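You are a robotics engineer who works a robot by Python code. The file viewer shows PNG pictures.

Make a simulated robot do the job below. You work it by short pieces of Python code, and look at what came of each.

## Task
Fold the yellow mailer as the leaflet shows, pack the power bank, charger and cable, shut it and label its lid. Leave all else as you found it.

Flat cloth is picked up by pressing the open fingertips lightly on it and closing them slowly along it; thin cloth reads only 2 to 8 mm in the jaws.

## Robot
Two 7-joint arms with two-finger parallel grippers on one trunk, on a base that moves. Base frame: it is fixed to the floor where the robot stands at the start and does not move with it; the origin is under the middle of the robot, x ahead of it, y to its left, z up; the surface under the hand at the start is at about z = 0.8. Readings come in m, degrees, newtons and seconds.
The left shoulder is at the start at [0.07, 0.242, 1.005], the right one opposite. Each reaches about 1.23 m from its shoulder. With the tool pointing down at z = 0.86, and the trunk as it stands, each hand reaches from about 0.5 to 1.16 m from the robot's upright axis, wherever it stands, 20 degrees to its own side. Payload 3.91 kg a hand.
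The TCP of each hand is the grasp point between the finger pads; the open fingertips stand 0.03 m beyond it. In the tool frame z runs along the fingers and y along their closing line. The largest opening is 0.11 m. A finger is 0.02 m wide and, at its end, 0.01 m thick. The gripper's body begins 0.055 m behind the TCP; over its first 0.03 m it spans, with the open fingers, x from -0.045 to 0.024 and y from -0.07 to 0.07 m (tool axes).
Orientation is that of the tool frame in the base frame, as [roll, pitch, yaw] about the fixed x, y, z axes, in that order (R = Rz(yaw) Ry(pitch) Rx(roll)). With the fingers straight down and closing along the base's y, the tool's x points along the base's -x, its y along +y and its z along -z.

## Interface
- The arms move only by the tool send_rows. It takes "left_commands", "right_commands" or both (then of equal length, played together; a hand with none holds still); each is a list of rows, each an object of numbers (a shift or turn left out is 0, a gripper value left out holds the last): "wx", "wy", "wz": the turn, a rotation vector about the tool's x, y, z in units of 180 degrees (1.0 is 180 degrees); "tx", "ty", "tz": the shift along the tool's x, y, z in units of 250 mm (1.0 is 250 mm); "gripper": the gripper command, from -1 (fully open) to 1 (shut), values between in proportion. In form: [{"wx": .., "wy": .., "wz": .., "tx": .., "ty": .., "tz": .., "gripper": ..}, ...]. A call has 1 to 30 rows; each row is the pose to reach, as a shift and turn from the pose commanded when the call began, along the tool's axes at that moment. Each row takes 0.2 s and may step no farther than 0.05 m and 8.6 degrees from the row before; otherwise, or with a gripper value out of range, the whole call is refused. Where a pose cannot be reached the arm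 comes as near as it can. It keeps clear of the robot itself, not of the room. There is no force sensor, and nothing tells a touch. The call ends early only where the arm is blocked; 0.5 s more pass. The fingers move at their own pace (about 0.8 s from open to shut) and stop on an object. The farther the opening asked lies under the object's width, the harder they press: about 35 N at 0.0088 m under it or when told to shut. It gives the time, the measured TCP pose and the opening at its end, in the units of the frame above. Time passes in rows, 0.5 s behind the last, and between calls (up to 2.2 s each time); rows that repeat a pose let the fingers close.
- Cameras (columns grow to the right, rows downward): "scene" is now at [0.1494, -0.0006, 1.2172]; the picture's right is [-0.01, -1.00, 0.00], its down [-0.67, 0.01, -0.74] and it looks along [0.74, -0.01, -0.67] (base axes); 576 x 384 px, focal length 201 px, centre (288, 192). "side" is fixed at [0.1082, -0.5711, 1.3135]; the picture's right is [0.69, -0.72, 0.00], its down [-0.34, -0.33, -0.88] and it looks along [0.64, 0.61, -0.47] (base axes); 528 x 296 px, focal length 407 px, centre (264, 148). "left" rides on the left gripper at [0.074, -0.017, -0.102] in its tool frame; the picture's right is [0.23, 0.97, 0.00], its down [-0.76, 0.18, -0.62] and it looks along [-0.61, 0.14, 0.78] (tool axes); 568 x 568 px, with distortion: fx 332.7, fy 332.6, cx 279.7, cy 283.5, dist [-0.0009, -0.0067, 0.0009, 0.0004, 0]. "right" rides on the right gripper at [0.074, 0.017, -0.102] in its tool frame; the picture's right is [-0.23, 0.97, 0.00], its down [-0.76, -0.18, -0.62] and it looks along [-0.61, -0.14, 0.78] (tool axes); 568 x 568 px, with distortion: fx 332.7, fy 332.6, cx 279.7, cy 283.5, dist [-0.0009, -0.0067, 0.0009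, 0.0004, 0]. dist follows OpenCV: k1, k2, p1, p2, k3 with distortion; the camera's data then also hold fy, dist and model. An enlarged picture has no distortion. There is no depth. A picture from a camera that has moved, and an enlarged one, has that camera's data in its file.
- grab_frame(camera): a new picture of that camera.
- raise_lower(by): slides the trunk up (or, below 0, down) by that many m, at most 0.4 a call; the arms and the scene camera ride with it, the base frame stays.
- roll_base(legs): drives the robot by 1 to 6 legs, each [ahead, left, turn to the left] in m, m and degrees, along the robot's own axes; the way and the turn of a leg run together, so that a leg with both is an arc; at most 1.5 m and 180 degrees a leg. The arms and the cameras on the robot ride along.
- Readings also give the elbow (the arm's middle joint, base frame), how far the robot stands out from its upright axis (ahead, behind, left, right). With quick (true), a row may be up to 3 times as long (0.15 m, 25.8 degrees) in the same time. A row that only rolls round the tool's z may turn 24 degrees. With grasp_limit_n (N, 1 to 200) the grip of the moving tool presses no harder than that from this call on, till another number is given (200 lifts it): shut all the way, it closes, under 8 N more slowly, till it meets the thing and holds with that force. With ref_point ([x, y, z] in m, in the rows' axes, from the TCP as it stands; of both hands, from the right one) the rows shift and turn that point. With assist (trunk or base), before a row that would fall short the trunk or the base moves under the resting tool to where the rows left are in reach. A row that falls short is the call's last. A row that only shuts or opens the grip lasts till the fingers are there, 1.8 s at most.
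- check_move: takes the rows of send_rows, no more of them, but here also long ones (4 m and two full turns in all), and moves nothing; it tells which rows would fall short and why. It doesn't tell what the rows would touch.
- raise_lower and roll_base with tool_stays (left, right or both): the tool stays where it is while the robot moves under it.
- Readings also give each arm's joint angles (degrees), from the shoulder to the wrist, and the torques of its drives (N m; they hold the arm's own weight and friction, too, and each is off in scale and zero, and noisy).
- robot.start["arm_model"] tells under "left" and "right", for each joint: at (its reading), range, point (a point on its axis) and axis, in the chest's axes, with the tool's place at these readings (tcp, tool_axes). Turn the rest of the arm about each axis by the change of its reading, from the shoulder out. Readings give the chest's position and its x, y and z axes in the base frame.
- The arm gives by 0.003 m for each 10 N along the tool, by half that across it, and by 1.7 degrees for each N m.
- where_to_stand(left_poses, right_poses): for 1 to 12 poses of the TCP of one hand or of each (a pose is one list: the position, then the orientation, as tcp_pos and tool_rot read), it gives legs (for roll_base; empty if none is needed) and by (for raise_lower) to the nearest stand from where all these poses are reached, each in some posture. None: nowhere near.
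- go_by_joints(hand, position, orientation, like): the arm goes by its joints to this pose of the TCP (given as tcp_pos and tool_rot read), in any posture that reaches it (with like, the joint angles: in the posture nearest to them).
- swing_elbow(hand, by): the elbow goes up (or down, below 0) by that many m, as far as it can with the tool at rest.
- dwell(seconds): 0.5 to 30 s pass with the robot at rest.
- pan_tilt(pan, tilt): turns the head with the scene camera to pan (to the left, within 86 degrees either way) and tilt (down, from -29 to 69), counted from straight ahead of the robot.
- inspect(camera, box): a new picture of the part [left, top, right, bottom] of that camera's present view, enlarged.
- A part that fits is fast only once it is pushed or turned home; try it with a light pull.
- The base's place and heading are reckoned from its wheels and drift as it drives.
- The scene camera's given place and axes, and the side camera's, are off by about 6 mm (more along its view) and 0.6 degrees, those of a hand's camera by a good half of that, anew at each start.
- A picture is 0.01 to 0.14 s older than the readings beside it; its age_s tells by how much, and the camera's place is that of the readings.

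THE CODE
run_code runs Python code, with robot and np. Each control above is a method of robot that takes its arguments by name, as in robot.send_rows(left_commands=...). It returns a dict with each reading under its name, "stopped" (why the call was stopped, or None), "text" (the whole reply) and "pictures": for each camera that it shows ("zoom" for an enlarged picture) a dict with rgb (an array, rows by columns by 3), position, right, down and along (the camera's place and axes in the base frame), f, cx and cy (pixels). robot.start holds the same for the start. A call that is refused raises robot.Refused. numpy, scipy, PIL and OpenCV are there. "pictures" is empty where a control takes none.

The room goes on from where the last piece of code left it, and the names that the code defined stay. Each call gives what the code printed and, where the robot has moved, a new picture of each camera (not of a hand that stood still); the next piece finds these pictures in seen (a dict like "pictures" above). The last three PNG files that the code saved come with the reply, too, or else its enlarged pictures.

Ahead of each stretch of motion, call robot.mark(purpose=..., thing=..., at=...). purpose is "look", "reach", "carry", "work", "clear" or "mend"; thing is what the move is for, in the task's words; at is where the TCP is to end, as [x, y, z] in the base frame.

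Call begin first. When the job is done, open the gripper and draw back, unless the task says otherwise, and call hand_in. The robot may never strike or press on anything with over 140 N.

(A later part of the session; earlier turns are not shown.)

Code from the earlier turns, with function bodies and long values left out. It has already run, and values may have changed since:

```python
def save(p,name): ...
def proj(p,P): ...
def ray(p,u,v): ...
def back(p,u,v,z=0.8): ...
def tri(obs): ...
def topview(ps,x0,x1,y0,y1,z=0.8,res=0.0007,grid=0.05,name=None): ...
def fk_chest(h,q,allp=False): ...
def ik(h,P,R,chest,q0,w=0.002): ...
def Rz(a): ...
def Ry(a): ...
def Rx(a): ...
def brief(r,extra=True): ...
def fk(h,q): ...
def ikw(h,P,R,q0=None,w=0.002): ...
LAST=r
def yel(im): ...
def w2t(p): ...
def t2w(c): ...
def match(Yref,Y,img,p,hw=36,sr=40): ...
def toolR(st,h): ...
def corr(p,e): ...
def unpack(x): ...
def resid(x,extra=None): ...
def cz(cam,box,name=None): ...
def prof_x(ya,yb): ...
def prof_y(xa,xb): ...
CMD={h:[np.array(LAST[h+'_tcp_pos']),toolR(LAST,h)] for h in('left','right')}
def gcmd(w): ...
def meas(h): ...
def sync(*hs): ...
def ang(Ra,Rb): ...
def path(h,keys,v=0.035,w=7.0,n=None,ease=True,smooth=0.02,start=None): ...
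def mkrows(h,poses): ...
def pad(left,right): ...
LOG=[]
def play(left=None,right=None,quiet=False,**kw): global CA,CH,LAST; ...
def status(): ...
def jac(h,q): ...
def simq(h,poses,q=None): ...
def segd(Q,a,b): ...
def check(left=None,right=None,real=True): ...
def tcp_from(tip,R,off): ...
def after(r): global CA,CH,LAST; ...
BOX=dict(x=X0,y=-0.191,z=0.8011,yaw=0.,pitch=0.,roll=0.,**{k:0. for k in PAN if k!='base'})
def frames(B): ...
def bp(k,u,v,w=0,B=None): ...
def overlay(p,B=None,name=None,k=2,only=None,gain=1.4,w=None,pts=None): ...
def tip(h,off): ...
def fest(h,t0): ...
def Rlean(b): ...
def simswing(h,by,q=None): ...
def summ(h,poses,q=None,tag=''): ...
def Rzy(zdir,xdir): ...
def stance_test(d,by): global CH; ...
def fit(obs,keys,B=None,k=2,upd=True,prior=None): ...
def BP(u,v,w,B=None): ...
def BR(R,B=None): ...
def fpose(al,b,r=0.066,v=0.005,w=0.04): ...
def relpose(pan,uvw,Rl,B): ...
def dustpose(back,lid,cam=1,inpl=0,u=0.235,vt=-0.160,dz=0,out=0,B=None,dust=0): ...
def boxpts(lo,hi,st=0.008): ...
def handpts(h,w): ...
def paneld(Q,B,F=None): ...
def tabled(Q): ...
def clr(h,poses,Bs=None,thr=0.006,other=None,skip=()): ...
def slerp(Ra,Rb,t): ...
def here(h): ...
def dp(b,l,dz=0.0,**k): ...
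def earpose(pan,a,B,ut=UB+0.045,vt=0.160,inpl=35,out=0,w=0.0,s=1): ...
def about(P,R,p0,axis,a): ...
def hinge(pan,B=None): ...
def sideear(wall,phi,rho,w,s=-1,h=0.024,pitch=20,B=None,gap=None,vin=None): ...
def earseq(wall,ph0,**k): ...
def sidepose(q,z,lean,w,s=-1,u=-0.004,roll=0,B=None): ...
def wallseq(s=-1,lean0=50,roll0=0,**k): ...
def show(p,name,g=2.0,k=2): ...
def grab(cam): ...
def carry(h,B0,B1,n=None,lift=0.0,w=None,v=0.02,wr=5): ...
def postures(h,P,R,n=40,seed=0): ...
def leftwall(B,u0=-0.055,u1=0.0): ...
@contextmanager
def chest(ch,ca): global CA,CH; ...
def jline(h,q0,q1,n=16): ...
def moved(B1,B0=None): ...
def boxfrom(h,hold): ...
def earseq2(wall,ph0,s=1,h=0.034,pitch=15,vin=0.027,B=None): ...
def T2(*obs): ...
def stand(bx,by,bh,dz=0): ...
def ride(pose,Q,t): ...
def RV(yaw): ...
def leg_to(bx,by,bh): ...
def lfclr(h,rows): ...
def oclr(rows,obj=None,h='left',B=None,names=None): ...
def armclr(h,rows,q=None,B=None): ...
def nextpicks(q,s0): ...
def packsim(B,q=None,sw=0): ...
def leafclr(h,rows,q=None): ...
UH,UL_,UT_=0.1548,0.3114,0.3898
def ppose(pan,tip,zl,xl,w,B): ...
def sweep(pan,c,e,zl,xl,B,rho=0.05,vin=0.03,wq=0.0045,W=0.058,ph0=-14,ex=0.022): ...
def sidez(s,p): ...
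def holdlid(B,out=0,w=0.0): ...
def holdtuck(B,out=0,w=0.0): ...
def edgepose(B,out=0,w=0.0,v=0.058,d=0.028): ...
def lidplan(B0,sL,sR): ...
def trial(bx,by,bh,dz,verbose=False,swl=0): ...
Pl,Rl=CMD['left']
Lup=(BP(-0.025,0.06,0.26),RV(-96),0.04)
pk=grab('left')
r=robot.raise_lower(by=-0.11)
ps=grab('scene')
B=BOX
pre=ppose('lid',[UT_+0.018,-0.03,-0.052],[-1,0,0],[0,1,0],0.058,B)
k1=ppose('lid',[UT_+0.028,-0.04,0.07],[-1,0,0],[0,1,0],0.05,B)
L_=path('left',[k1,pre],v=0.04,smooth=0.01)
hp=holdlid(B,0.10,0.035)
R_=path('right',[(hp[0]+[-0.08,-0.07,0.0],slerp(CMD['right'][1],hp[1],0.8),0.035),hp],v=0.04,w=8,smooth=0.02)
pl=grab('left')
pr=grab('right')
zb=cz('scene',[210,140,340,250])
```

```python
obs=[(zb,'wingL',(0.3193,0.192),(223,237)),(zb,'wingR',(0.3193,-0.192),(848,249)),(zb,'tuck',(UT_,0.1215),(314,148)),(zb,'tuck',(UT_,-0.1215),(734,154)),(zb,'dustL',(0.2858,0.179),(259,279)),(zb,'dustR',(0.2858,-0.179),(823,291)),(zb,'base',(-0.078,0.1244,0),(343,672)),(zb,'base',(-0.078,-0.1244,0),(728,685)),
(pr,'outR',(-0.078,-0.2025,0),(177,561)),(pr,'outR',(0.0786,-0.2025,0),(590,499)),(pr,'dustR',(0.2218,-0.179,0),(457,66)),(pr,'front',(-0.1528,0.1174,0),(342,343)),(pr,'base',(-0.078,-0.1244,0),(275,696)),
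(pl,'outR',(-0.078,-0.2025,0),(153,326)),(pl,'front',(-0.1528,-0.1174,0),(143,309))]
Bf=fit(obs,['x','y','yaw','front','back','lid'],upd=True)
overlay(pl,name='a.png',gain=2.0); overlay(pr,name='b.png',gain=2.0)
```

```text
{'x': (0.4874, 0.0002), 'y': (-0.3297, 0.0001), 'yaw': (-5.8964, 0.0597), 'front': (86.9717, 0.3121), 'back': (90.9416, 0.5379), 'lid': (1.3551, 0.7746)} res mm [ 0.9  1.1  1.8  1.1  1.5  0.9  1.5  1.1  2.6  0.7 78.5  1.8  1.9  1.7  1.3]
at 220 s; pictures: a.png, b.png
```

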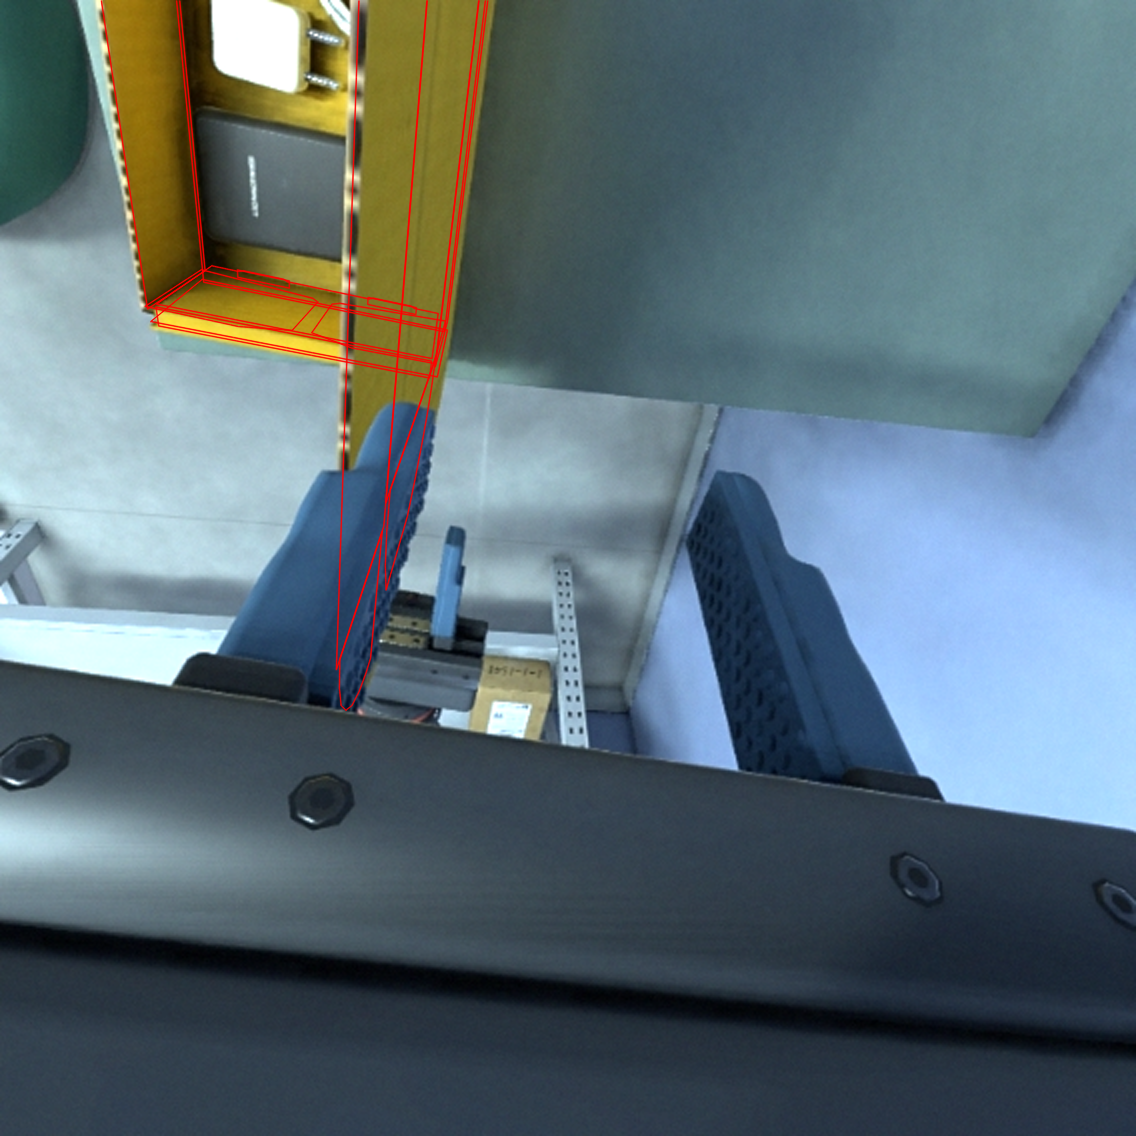

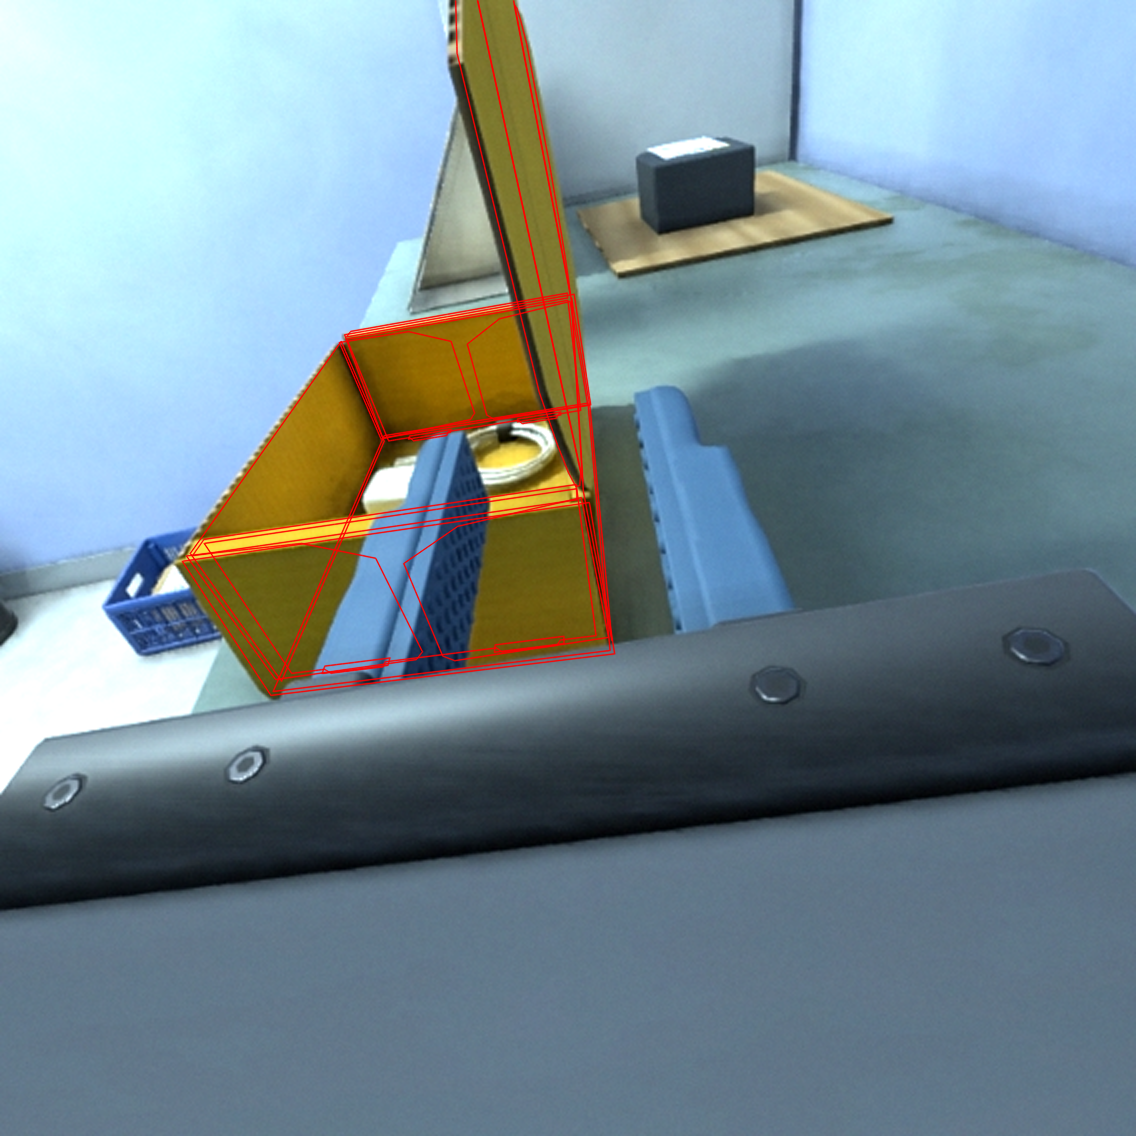

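```python
obs[10]=(pr,'dustR',(0.2858,-0.179,0),(457,66)); obs.append((pr,'back',(0.1548,-0.1174,0),(595,493)))
Bf=fit(obs,['x','y','yaw','front','back','lid'],upd=True)
overlay(pl,name='a.png',gain=2.0); overlay(pr,name='b.png',gain=2.0)
B=dict(BOX)
R_=path('right',[holdlid(B,0.05,0.03),holdlid(B,0,0.022)],v=0.025,smooth=0)+[holdlid(B,0,0.008),holdlid(B,0,0.0),holdlid(B,0,0.0)]
Ta,Tb,tang=sweep('lid',[UL_,-0.035,0],[1,0,0],[-1,0,0],[0,1,0],B,rho=0.054,vin=0.04)
clr('right',R_,thr=0.004); clr('left',Ta+Tb,[dict(B,tuck=t) for t in tang],other=[R_[-1]],skip=('f:tuck',),thr=0.008); clr('right',[R_[-1]],dict(B,tuck=178),thr=0.012)
```

```text
{'x': (0.4877, 0.0002), 'y': (-0.3298, 0.0001), 'yaw': (-5.8968, 0.0578), 'front': (86.7513, 0.3122), 'back': (87.2507, 0.3616), 'lid': (6.7558, 0.4925)} res mm [1.2 1.2 0.7 0.7 1.  0.8 1.5 0.9 2.8 0.6 1.9 1.8 1.7 1.4 1.3 1.1]
right 5 body:dustR 3
right 6 f+:lid 3; f+:dustR 3; f-:lid 3; f-:dustR 3; body:dustR 3
right 7 f+:lid -1; f+:dustR -1; f-:lid -1; f-:dustR -1; body:dustR 3
right 8 f+:lid -1; f+:dustR -1; f-:lid -1; f-:dustR -1; body:dustR 3
left 10 f+:lid 4
left 11 f+:lid 1; f-:lid 6
left 12 f+:lid -0; f-:lid 2
left 13 f+:lid -0; f-:lid 2
left 14 f+:lid -0; f-:lid 2
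left 15 f+:lid 6
right 0 f+:lid -1; f+:tuck 8; f+:dustR -1; f+:wingR 12; f-:lid -1; f-:tuck 7; f-:dustR -1; f-:wingR 12; body:dustR 3
at 220 s; pictures: a.png, b.png
```

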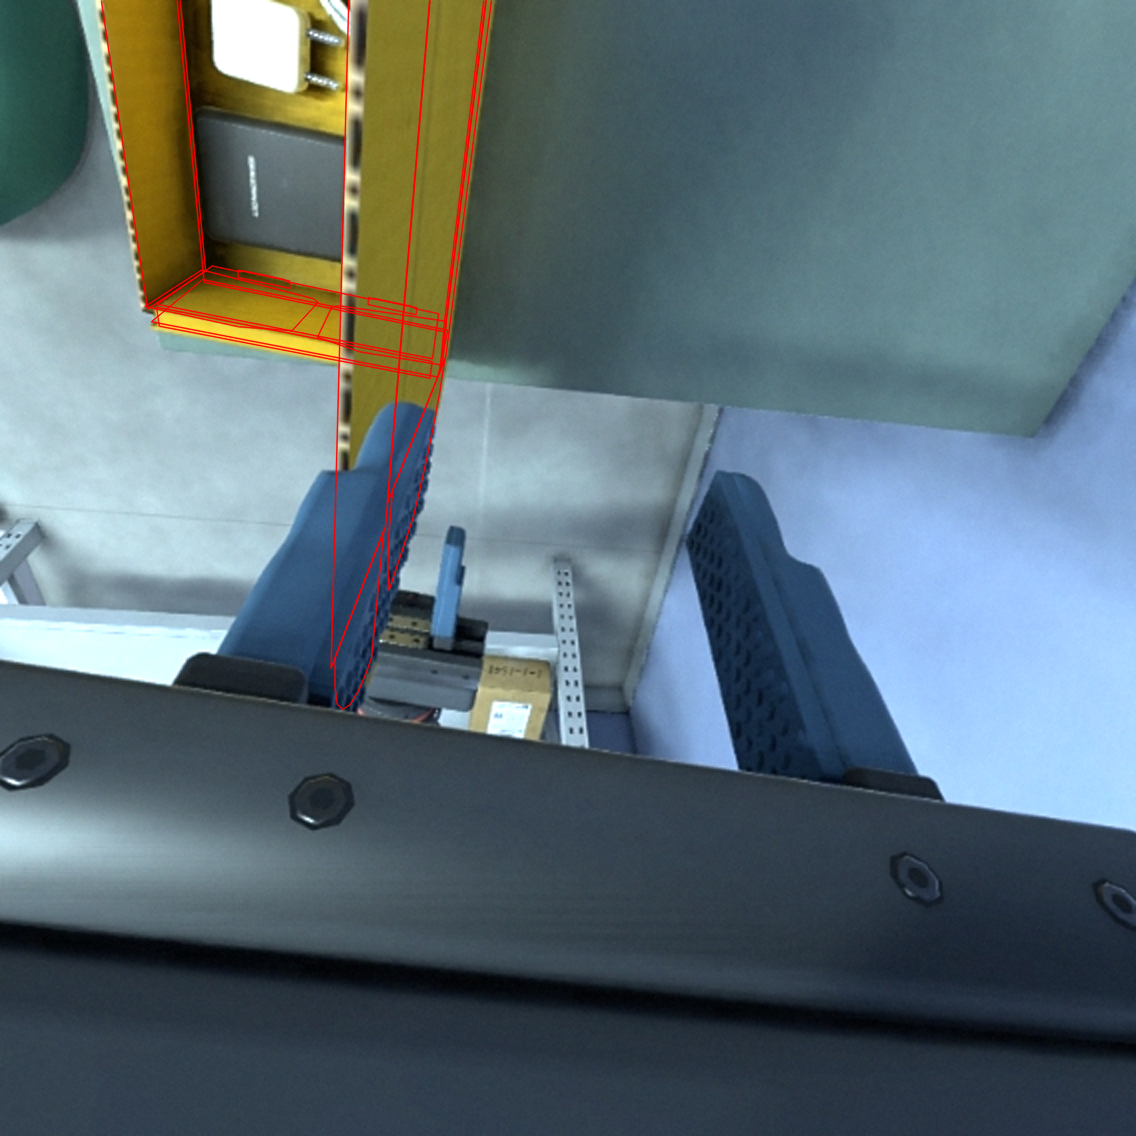

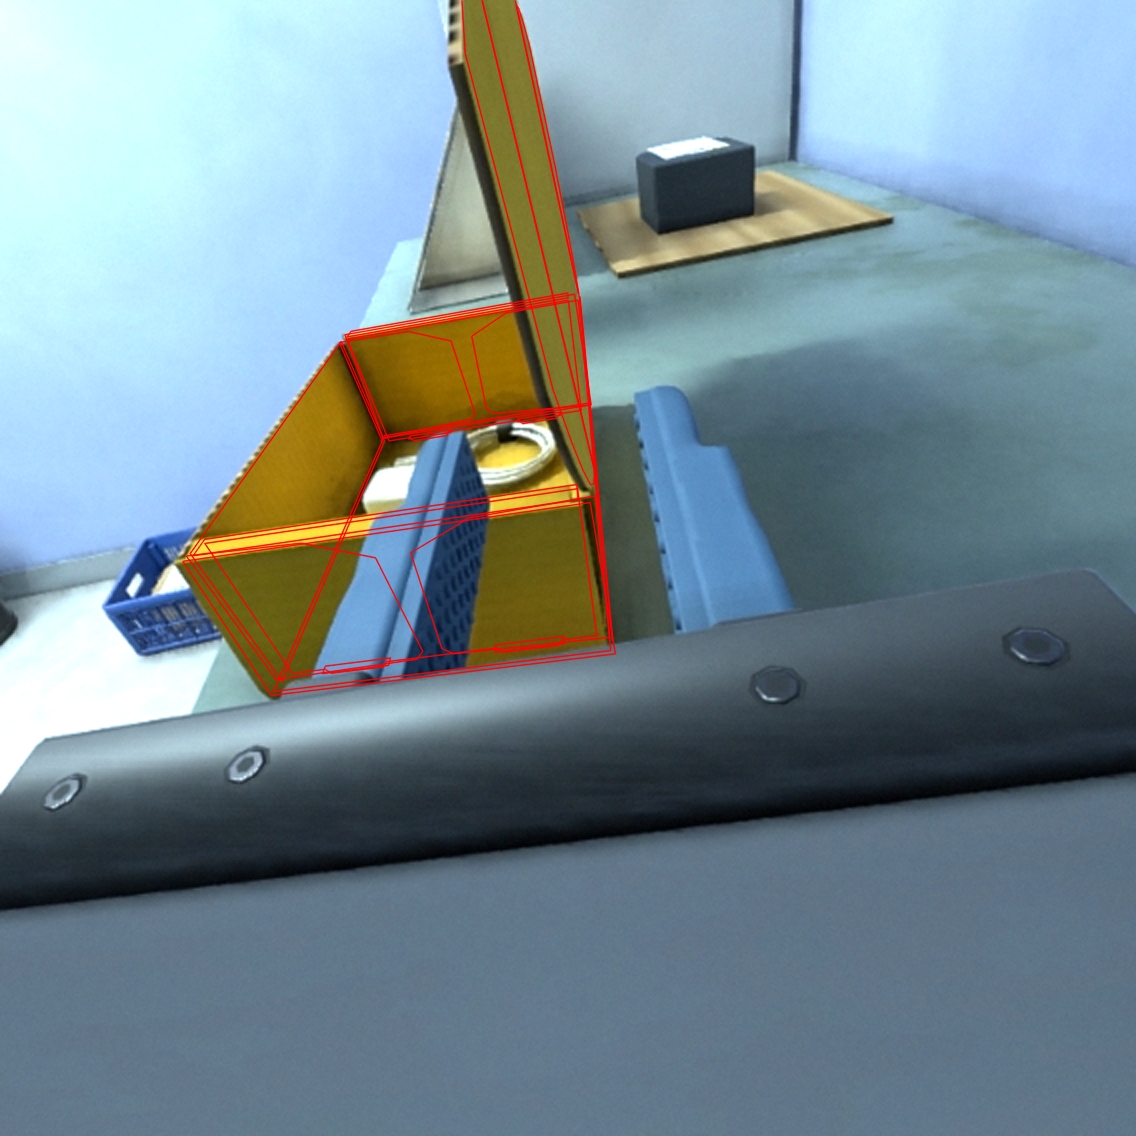

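```python
L0=path('left',[Ta[0]],n=len(R_),smooth=0)
robot.mark(purpose='work',thing='tuck flap of the yellow mailer',at=[float(x) for x in Ta[-1][0]])
play(L0+Ta[1:5],R_)
Bt=dict(B,tuck=tang[4]); pl=grab('left'); pr=grab('right'); overlay(pr,Bt,name='b.png',gain=2.0); pd_=cz('side',[220,40,528,296]); show(pd_,'a.png',1.3,2); zb=cz('scene',[210,140,340,250]); overlay(zb,Bt,name='c.png',gain=1.8)
```

```text
left P [ 0.5389 -0.3701  1.0999] err mm [-1.5  0.3  2.2] rot err [-0.1 -0.1  0.2] w 0.0573 q [89.6, 28.9, -95.5, 93.5, 85.1, -82.0, -28.6] elb [0.2794, 0.0726, 1.3494]
right P [ 0.5508 -0.4639  0.9398] err mm [0.4 1.  0.9] rot err [ 0.  -1.2  0.4] w 0.0032 q [28.5, 16.9, -23.8, 76.9, -67.5, 68.3, -87.5] elb [0.04, -0.7767, 0.9122]
t 223.0 chest [-0.2829, -0.3808, 1.3551]
at 223 s; pictures: scene, right, left, side, b.png, a.png, c.png
```

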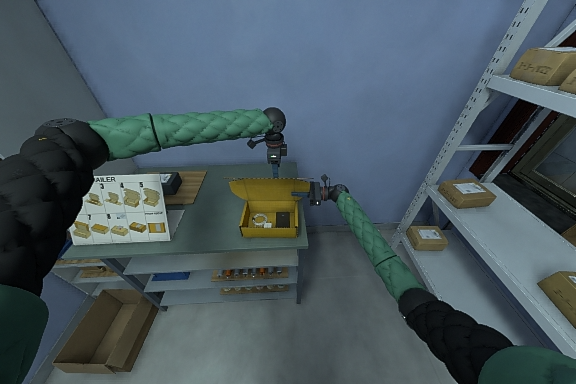

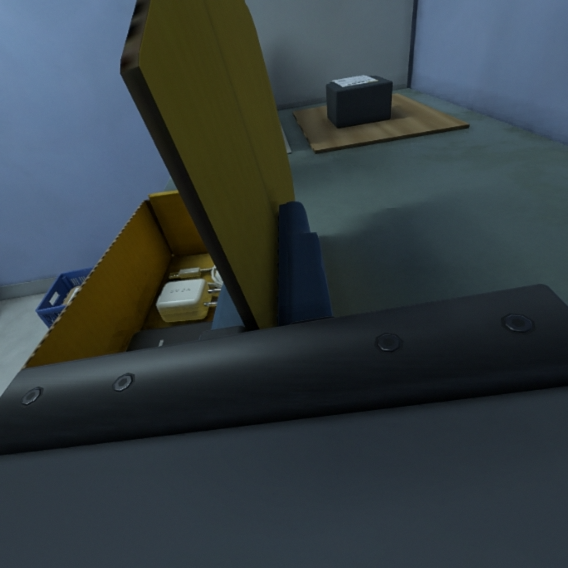

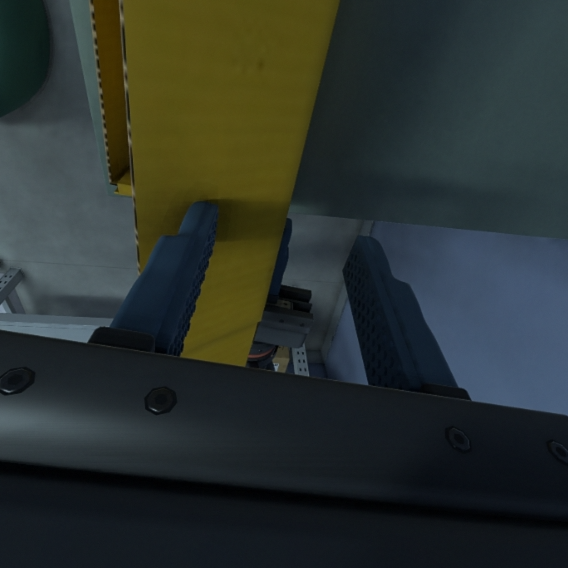

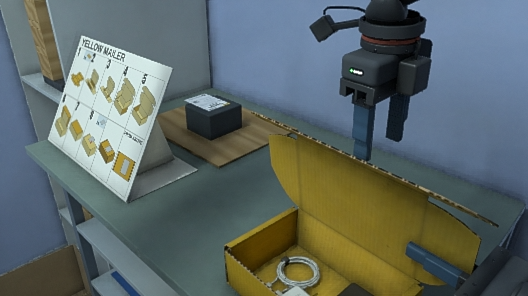

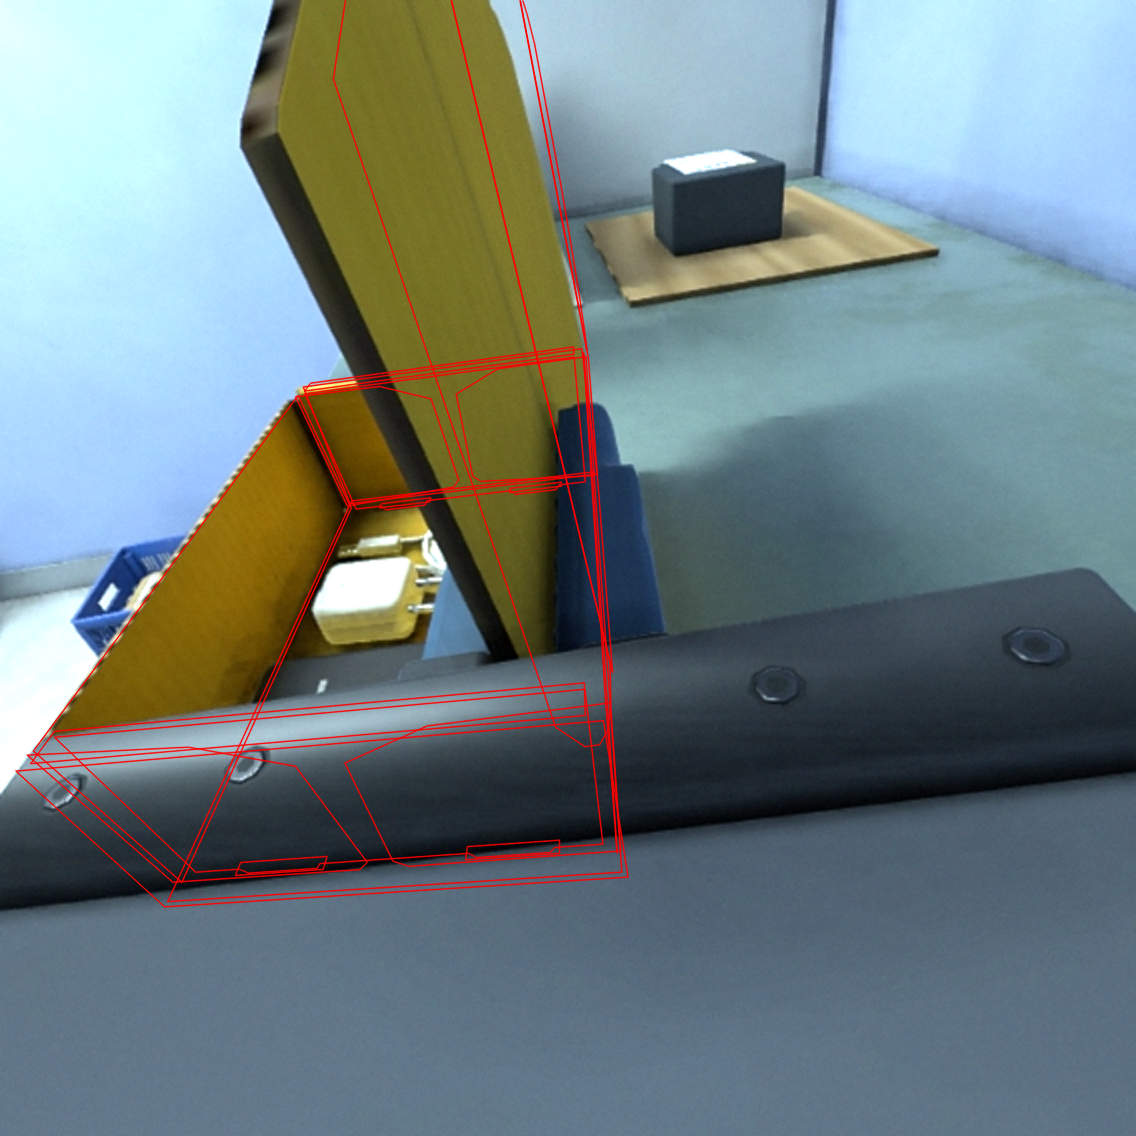

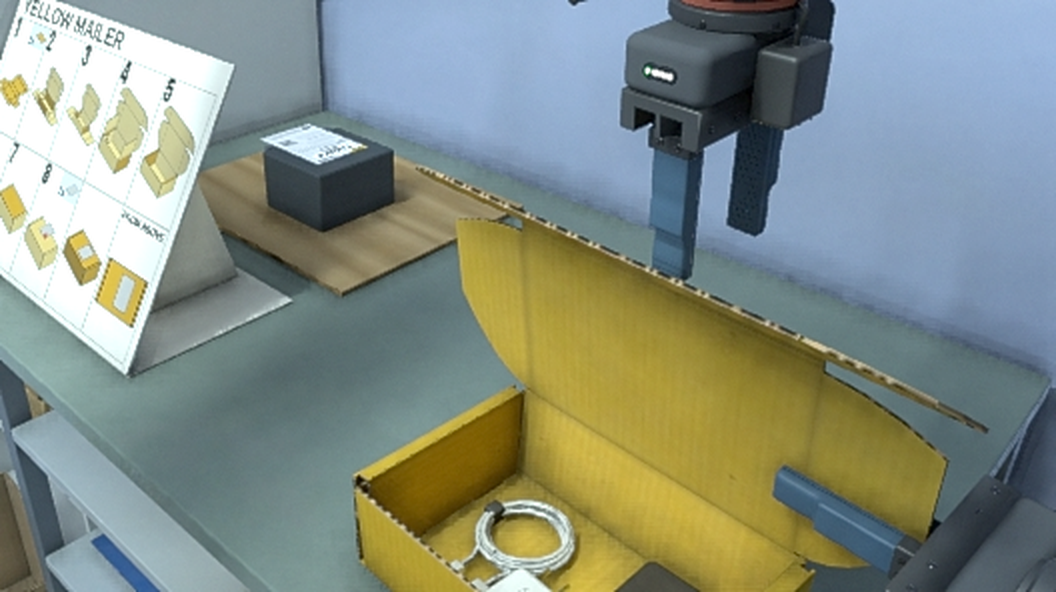

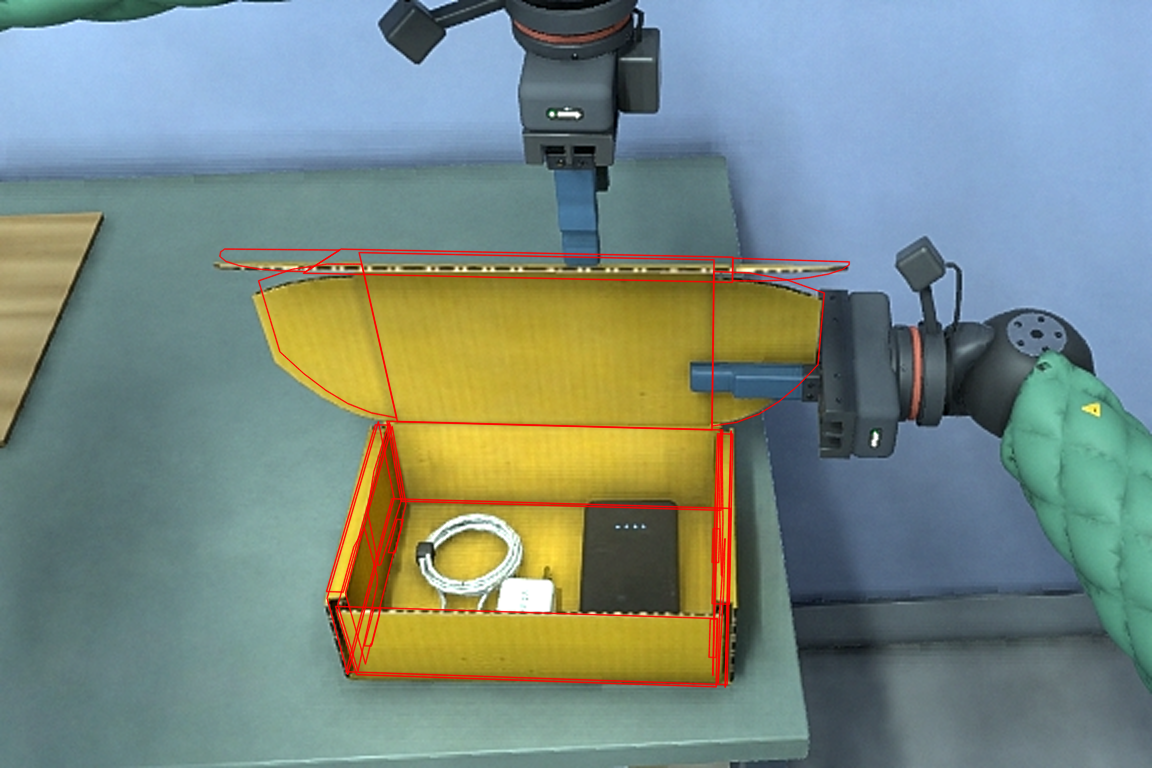

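```python
play(Ta[5:]); wsq=LAST['left_gripper_width']
Bt=dict(B,tuck=176); pd_=cz('side',[220,40,528,296]); show(pd_,'a.png',1.3,2); pr=grab('right'); overlay(pr,Bt,name='b.png',gain=2.0); pl=grab('left'); overlay(pl,Bt,name='c.png',gain=2.0)
```

```text
left P [ 0.5501 -0.3711  1.0296] err mm [-2.7  0.6  4.4] rot err [-0.2  0.4 -0. ] w 0.0123 q [85.5, 27.4, -97.5, 89.6, 82.5, -78.1, -30.6] elb [0.2814, 0.0593, 1.3128]
right P [ 0.5527 -0.4635  0.9385] err mm [ 2.3  1.4 -0.4] rot err [-0.1 -0.2  0.1] w 0.0025 q [28.6, 17.0, -23.9, 76.7, -67.5, 67.9, -86.5] elb [0.0395, -0.7768, 0.9147]
t 225.0 chest [-0.2832, -0.38, 1.3561]
at 225 s; pictures: scene, left, side, a.png, b.png, c.png
```

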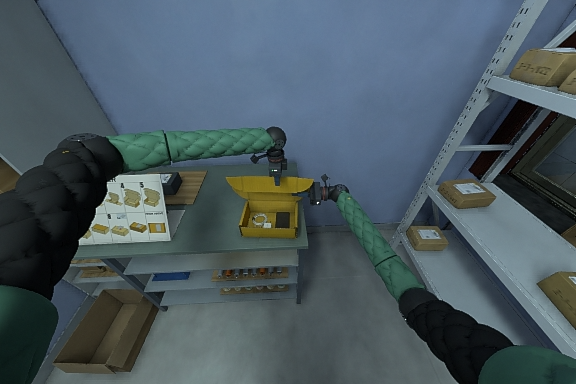

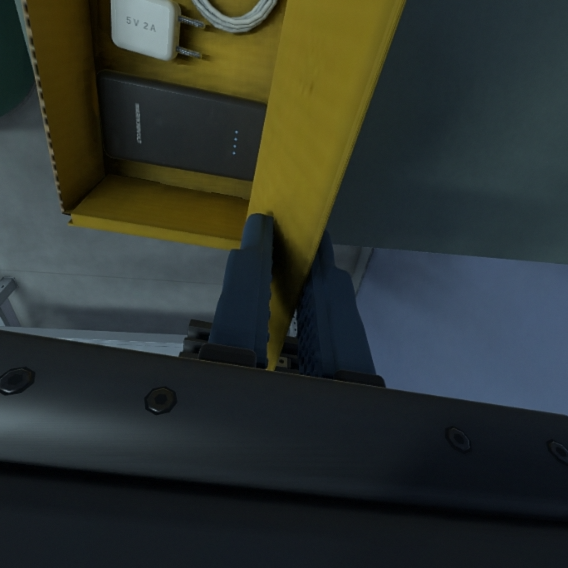

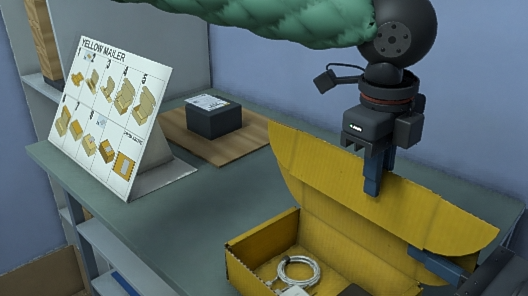

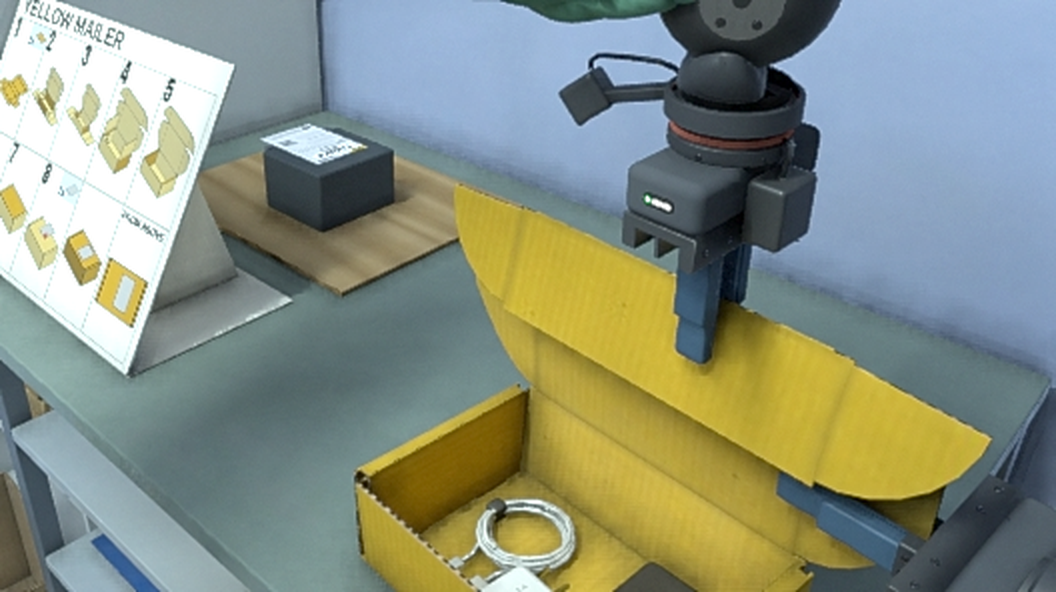

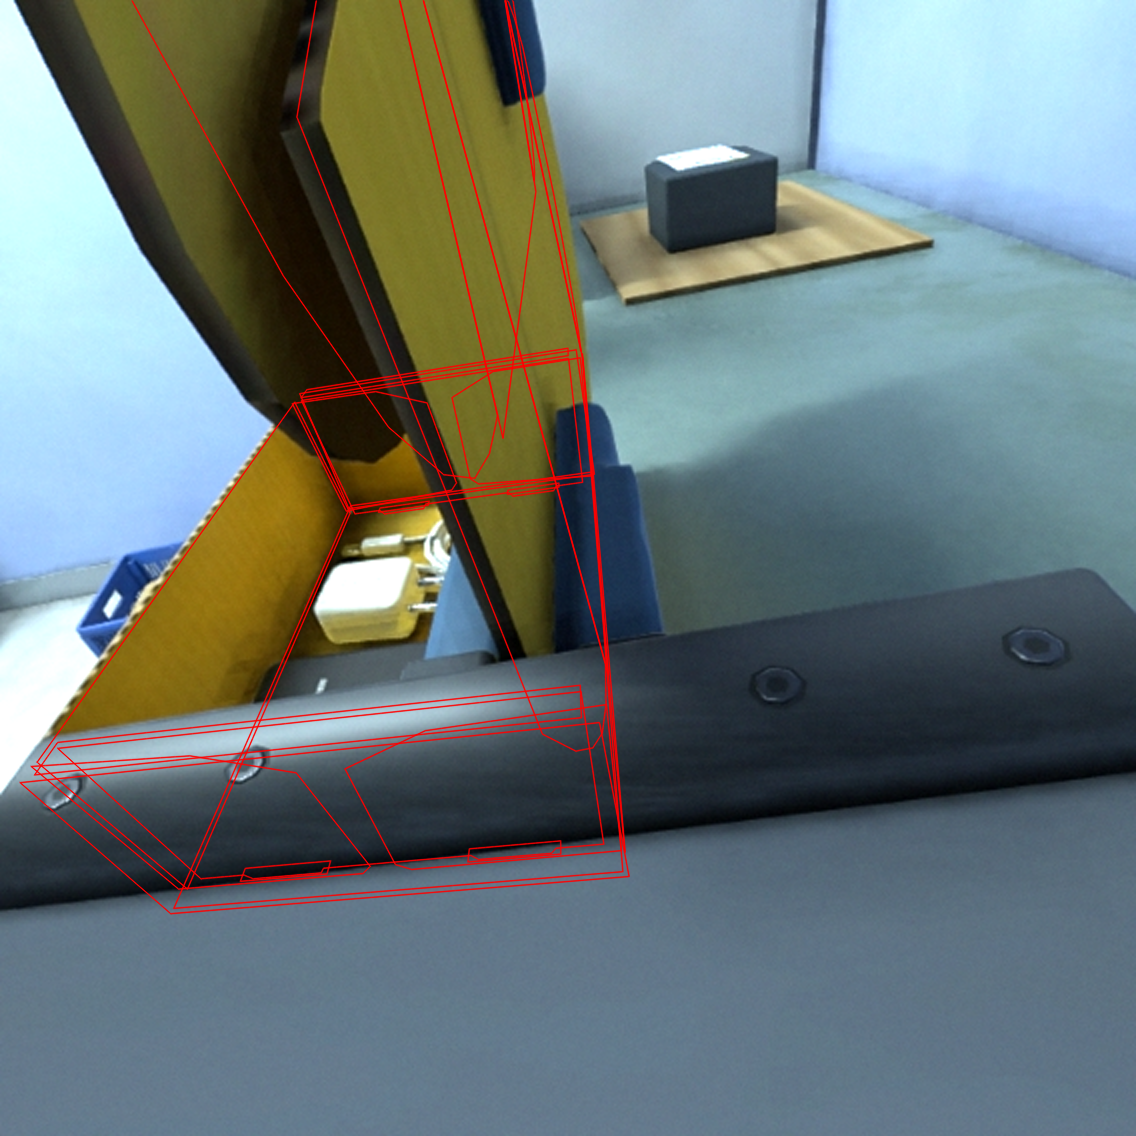

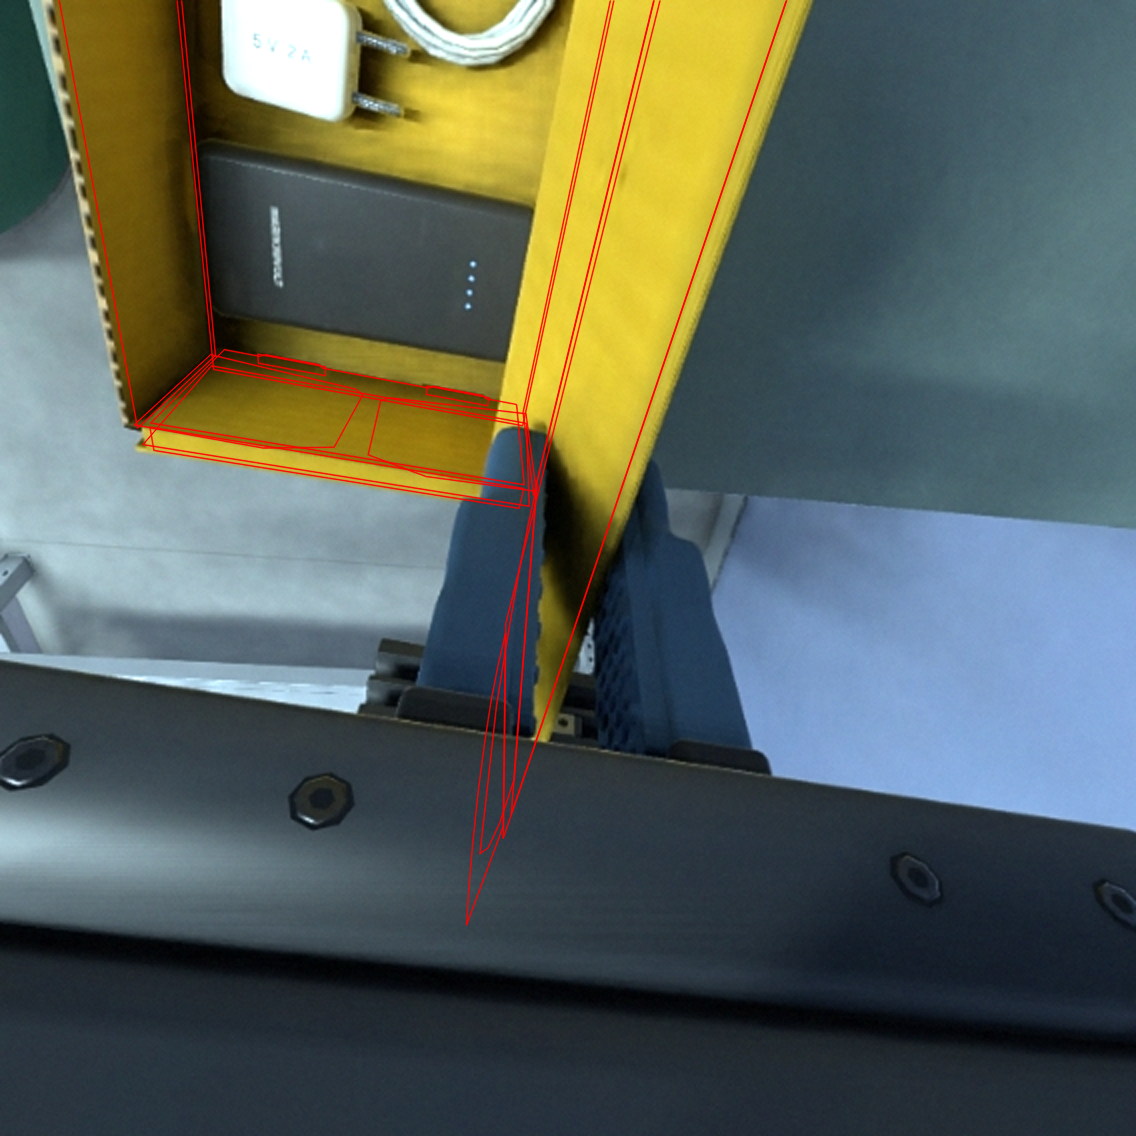

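```python
for r,c in LOG[-4:]:
    print(r['clock'],'R',r['right_joint torques'],r['right_gripper_width'],'\n     L',r['left_joint torques'],r['left_gripper_width'])
z=cz('right',[100,0,300,200]); show(z,'a.png',2.0,2)
z=cz('side',[400,170,520,290]); show(z,'b.png',1.6,2)
```

```text
215.3 R [10.17, 17.38, 16.1, 8.97, 0.1, 0.23, 0.24] 0.0394 
     L [41.19, -1.56, 17.04, 4.03, -0.02, 0.28, -0.15] 0.0396
219.9 R [31.5, 3.14, 13.26, 13.22, 0.9, -0.18, 0.45] 0.0357 
     L [56.4, -2.02, 20.64, -1.55, -0.12, -0.07, -0.41] 0.0576
223.0 R [34.28, 1.19, 14.82, 13.28, 0.57, -0.9, 0.68] 0.0032 
     L [50.12, 1.27, 17.81, 0.47, 0.32, -0.98, -0.32] 0.0573
225.0 R [30.18, 0.46, 11.12, 14.74, 1.06, 0.95, 0.3] 0.0025 
     L [47.78, -0.06, 16.67, -0.98, -0.87, 1.35, -0.22] 0.0123
at 225 s; pictures: a.png, b.png
```

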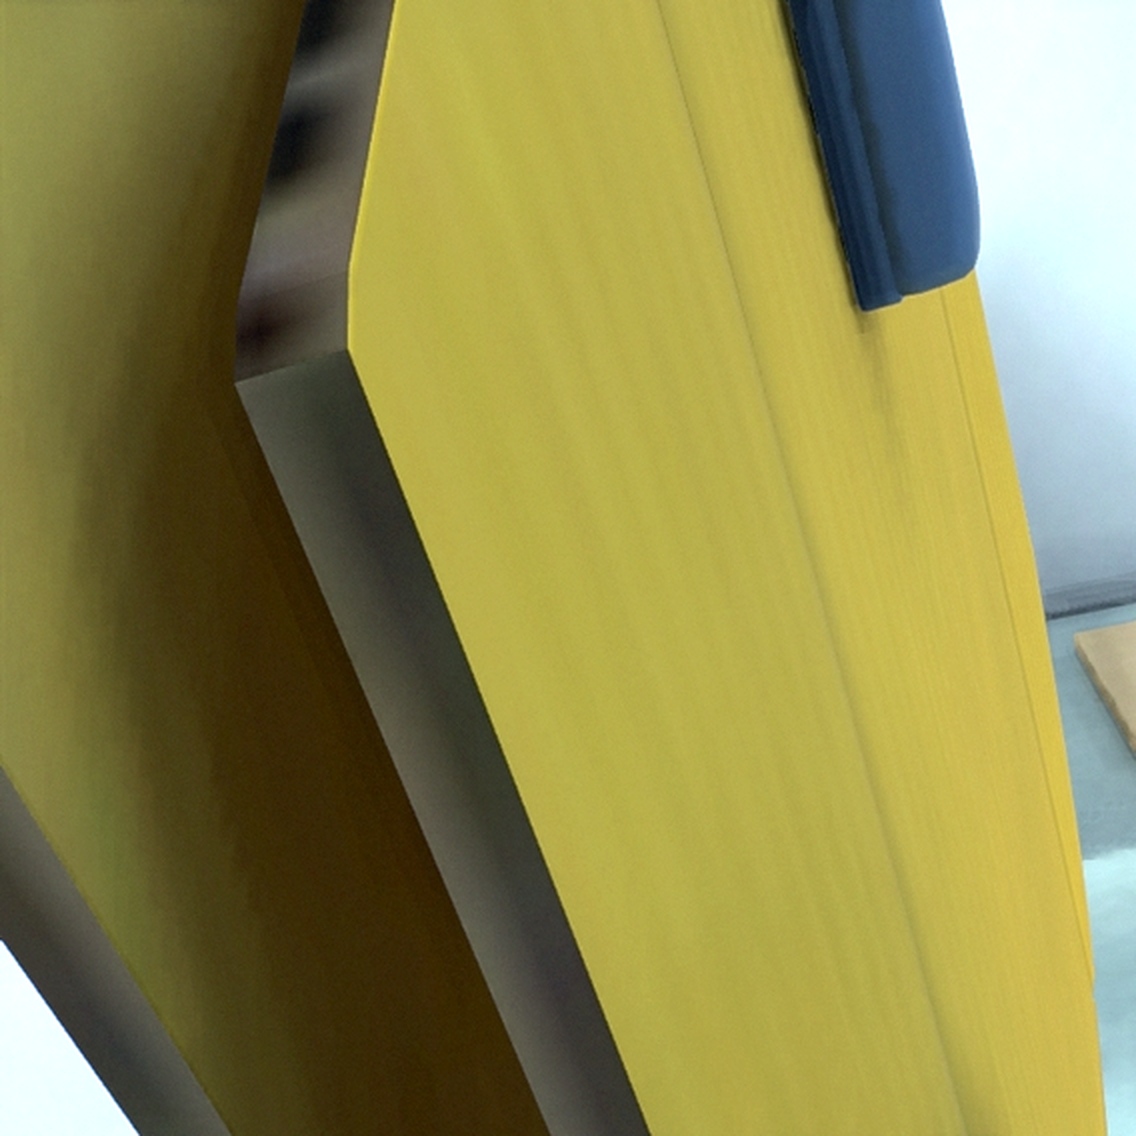

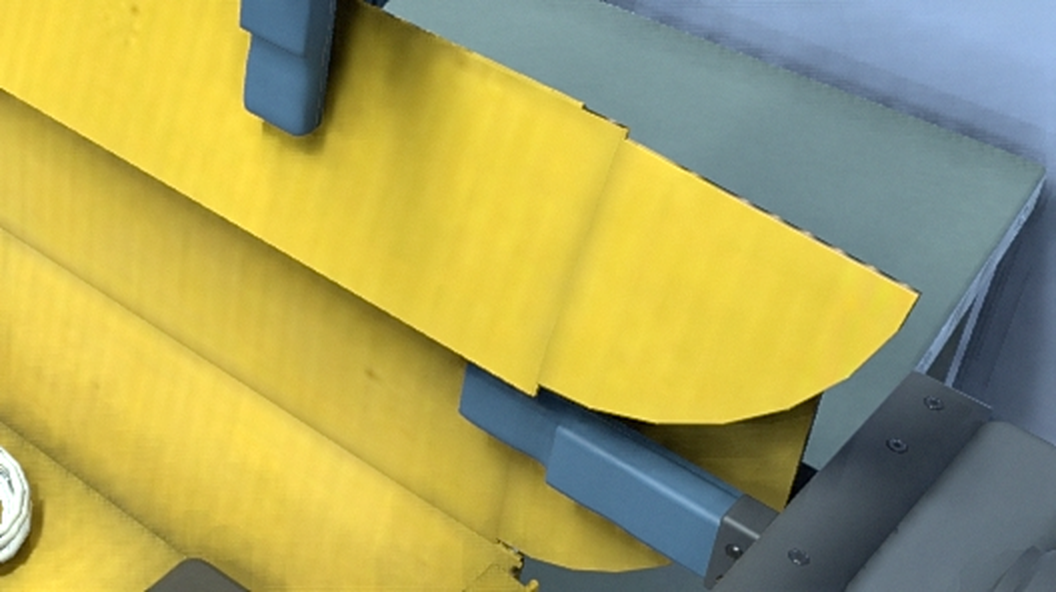

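```python
B=dict(BOX); B9=dict(B,tuck=85)
wait=ppose('lid',[UL_+0.055,0.155,-0.035],[-1,0,0],[0,1,0],0.058,B)
L_=Tb+path('left',[ppose('lid',[UL_+0.04,0.02,-0.005],[-1,0,0],[0,1,0],0.055,B),wait],start=Tb[-1])
R_=[holdlid(B,0,0.0)]*3+[holdlid(B,0,0.016),holdlid(B,0.01,0.03)]
R_+=path('right',[holdlid(B,0.095,0.032),holdtuck(B9,0.105,0.04)],start=R_[-1],w=8.3,smooth=0.006)
l,r_=pad(L_,R_); clr('right',r_[5:],B9,thr=0.008,other=l[5:]); clr('left',l[4:],B9,thr=0.008); summ('right',R_); summ('left',L_)
robot.mark(purpose='reach',thing='tuck flap of the yellow mailer',at=[float(x) for x in holdtuck(B9)[0]])
play(L_,R_)
BOX['tuck']=85
pl=grab('left'); pr=grab('right'); overlay(pl,name='a.png',gain=2.0); overlay(pr,name='b.png',gain=2.0); zb=cz('scene',[210,140,340,250]); overlay(zb,name='c.png',gain=1.8)
```

```text
right 20 end [  21.   21.   -9.   93.  -71.   77. -158.] margin [ 87.  40. 123.  51.  93.  38.  14.] err 0.0 elb [-0.02 -0.82  0.9 ] leaf 0.591 maxstep 7.0
 left 12 end [ 90.  40. -95.  87.  88. -82. -47.] margin [ 80.  50.  49.  53.  76.  33. 125.] err 0.0 elb [0.23 0.17 1.36] leaf 0.266 maxstep 3.0
left P [ 0.6026 -0.1858  1.1247] err mm [ 1.  -0.1  2.2] rot err [ 0.1  0.2 -0.1] w 0.0574 q [91.2, 40.8, -95.1, 88.8, 87.8, -82.6, -45.9] elb [0.2268, 0.168, 1.3619]
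right P [ 0.478  -0.5686  1.0367] err mm [0.6 2.4 0.5] rot err [-0.3  0.  -0.1] w 0.0395 q [20.9, 21.1, -9.3, 94.6, -71.2, 76.0, -157.3] elb [-0.0279, -0.8211, 0.8918]
t 230.4 chest [-0.2816, -0.3795, 1.3517]
at 230 s; pictures: scene, right, left, side, a.png, b.png, c.png
```

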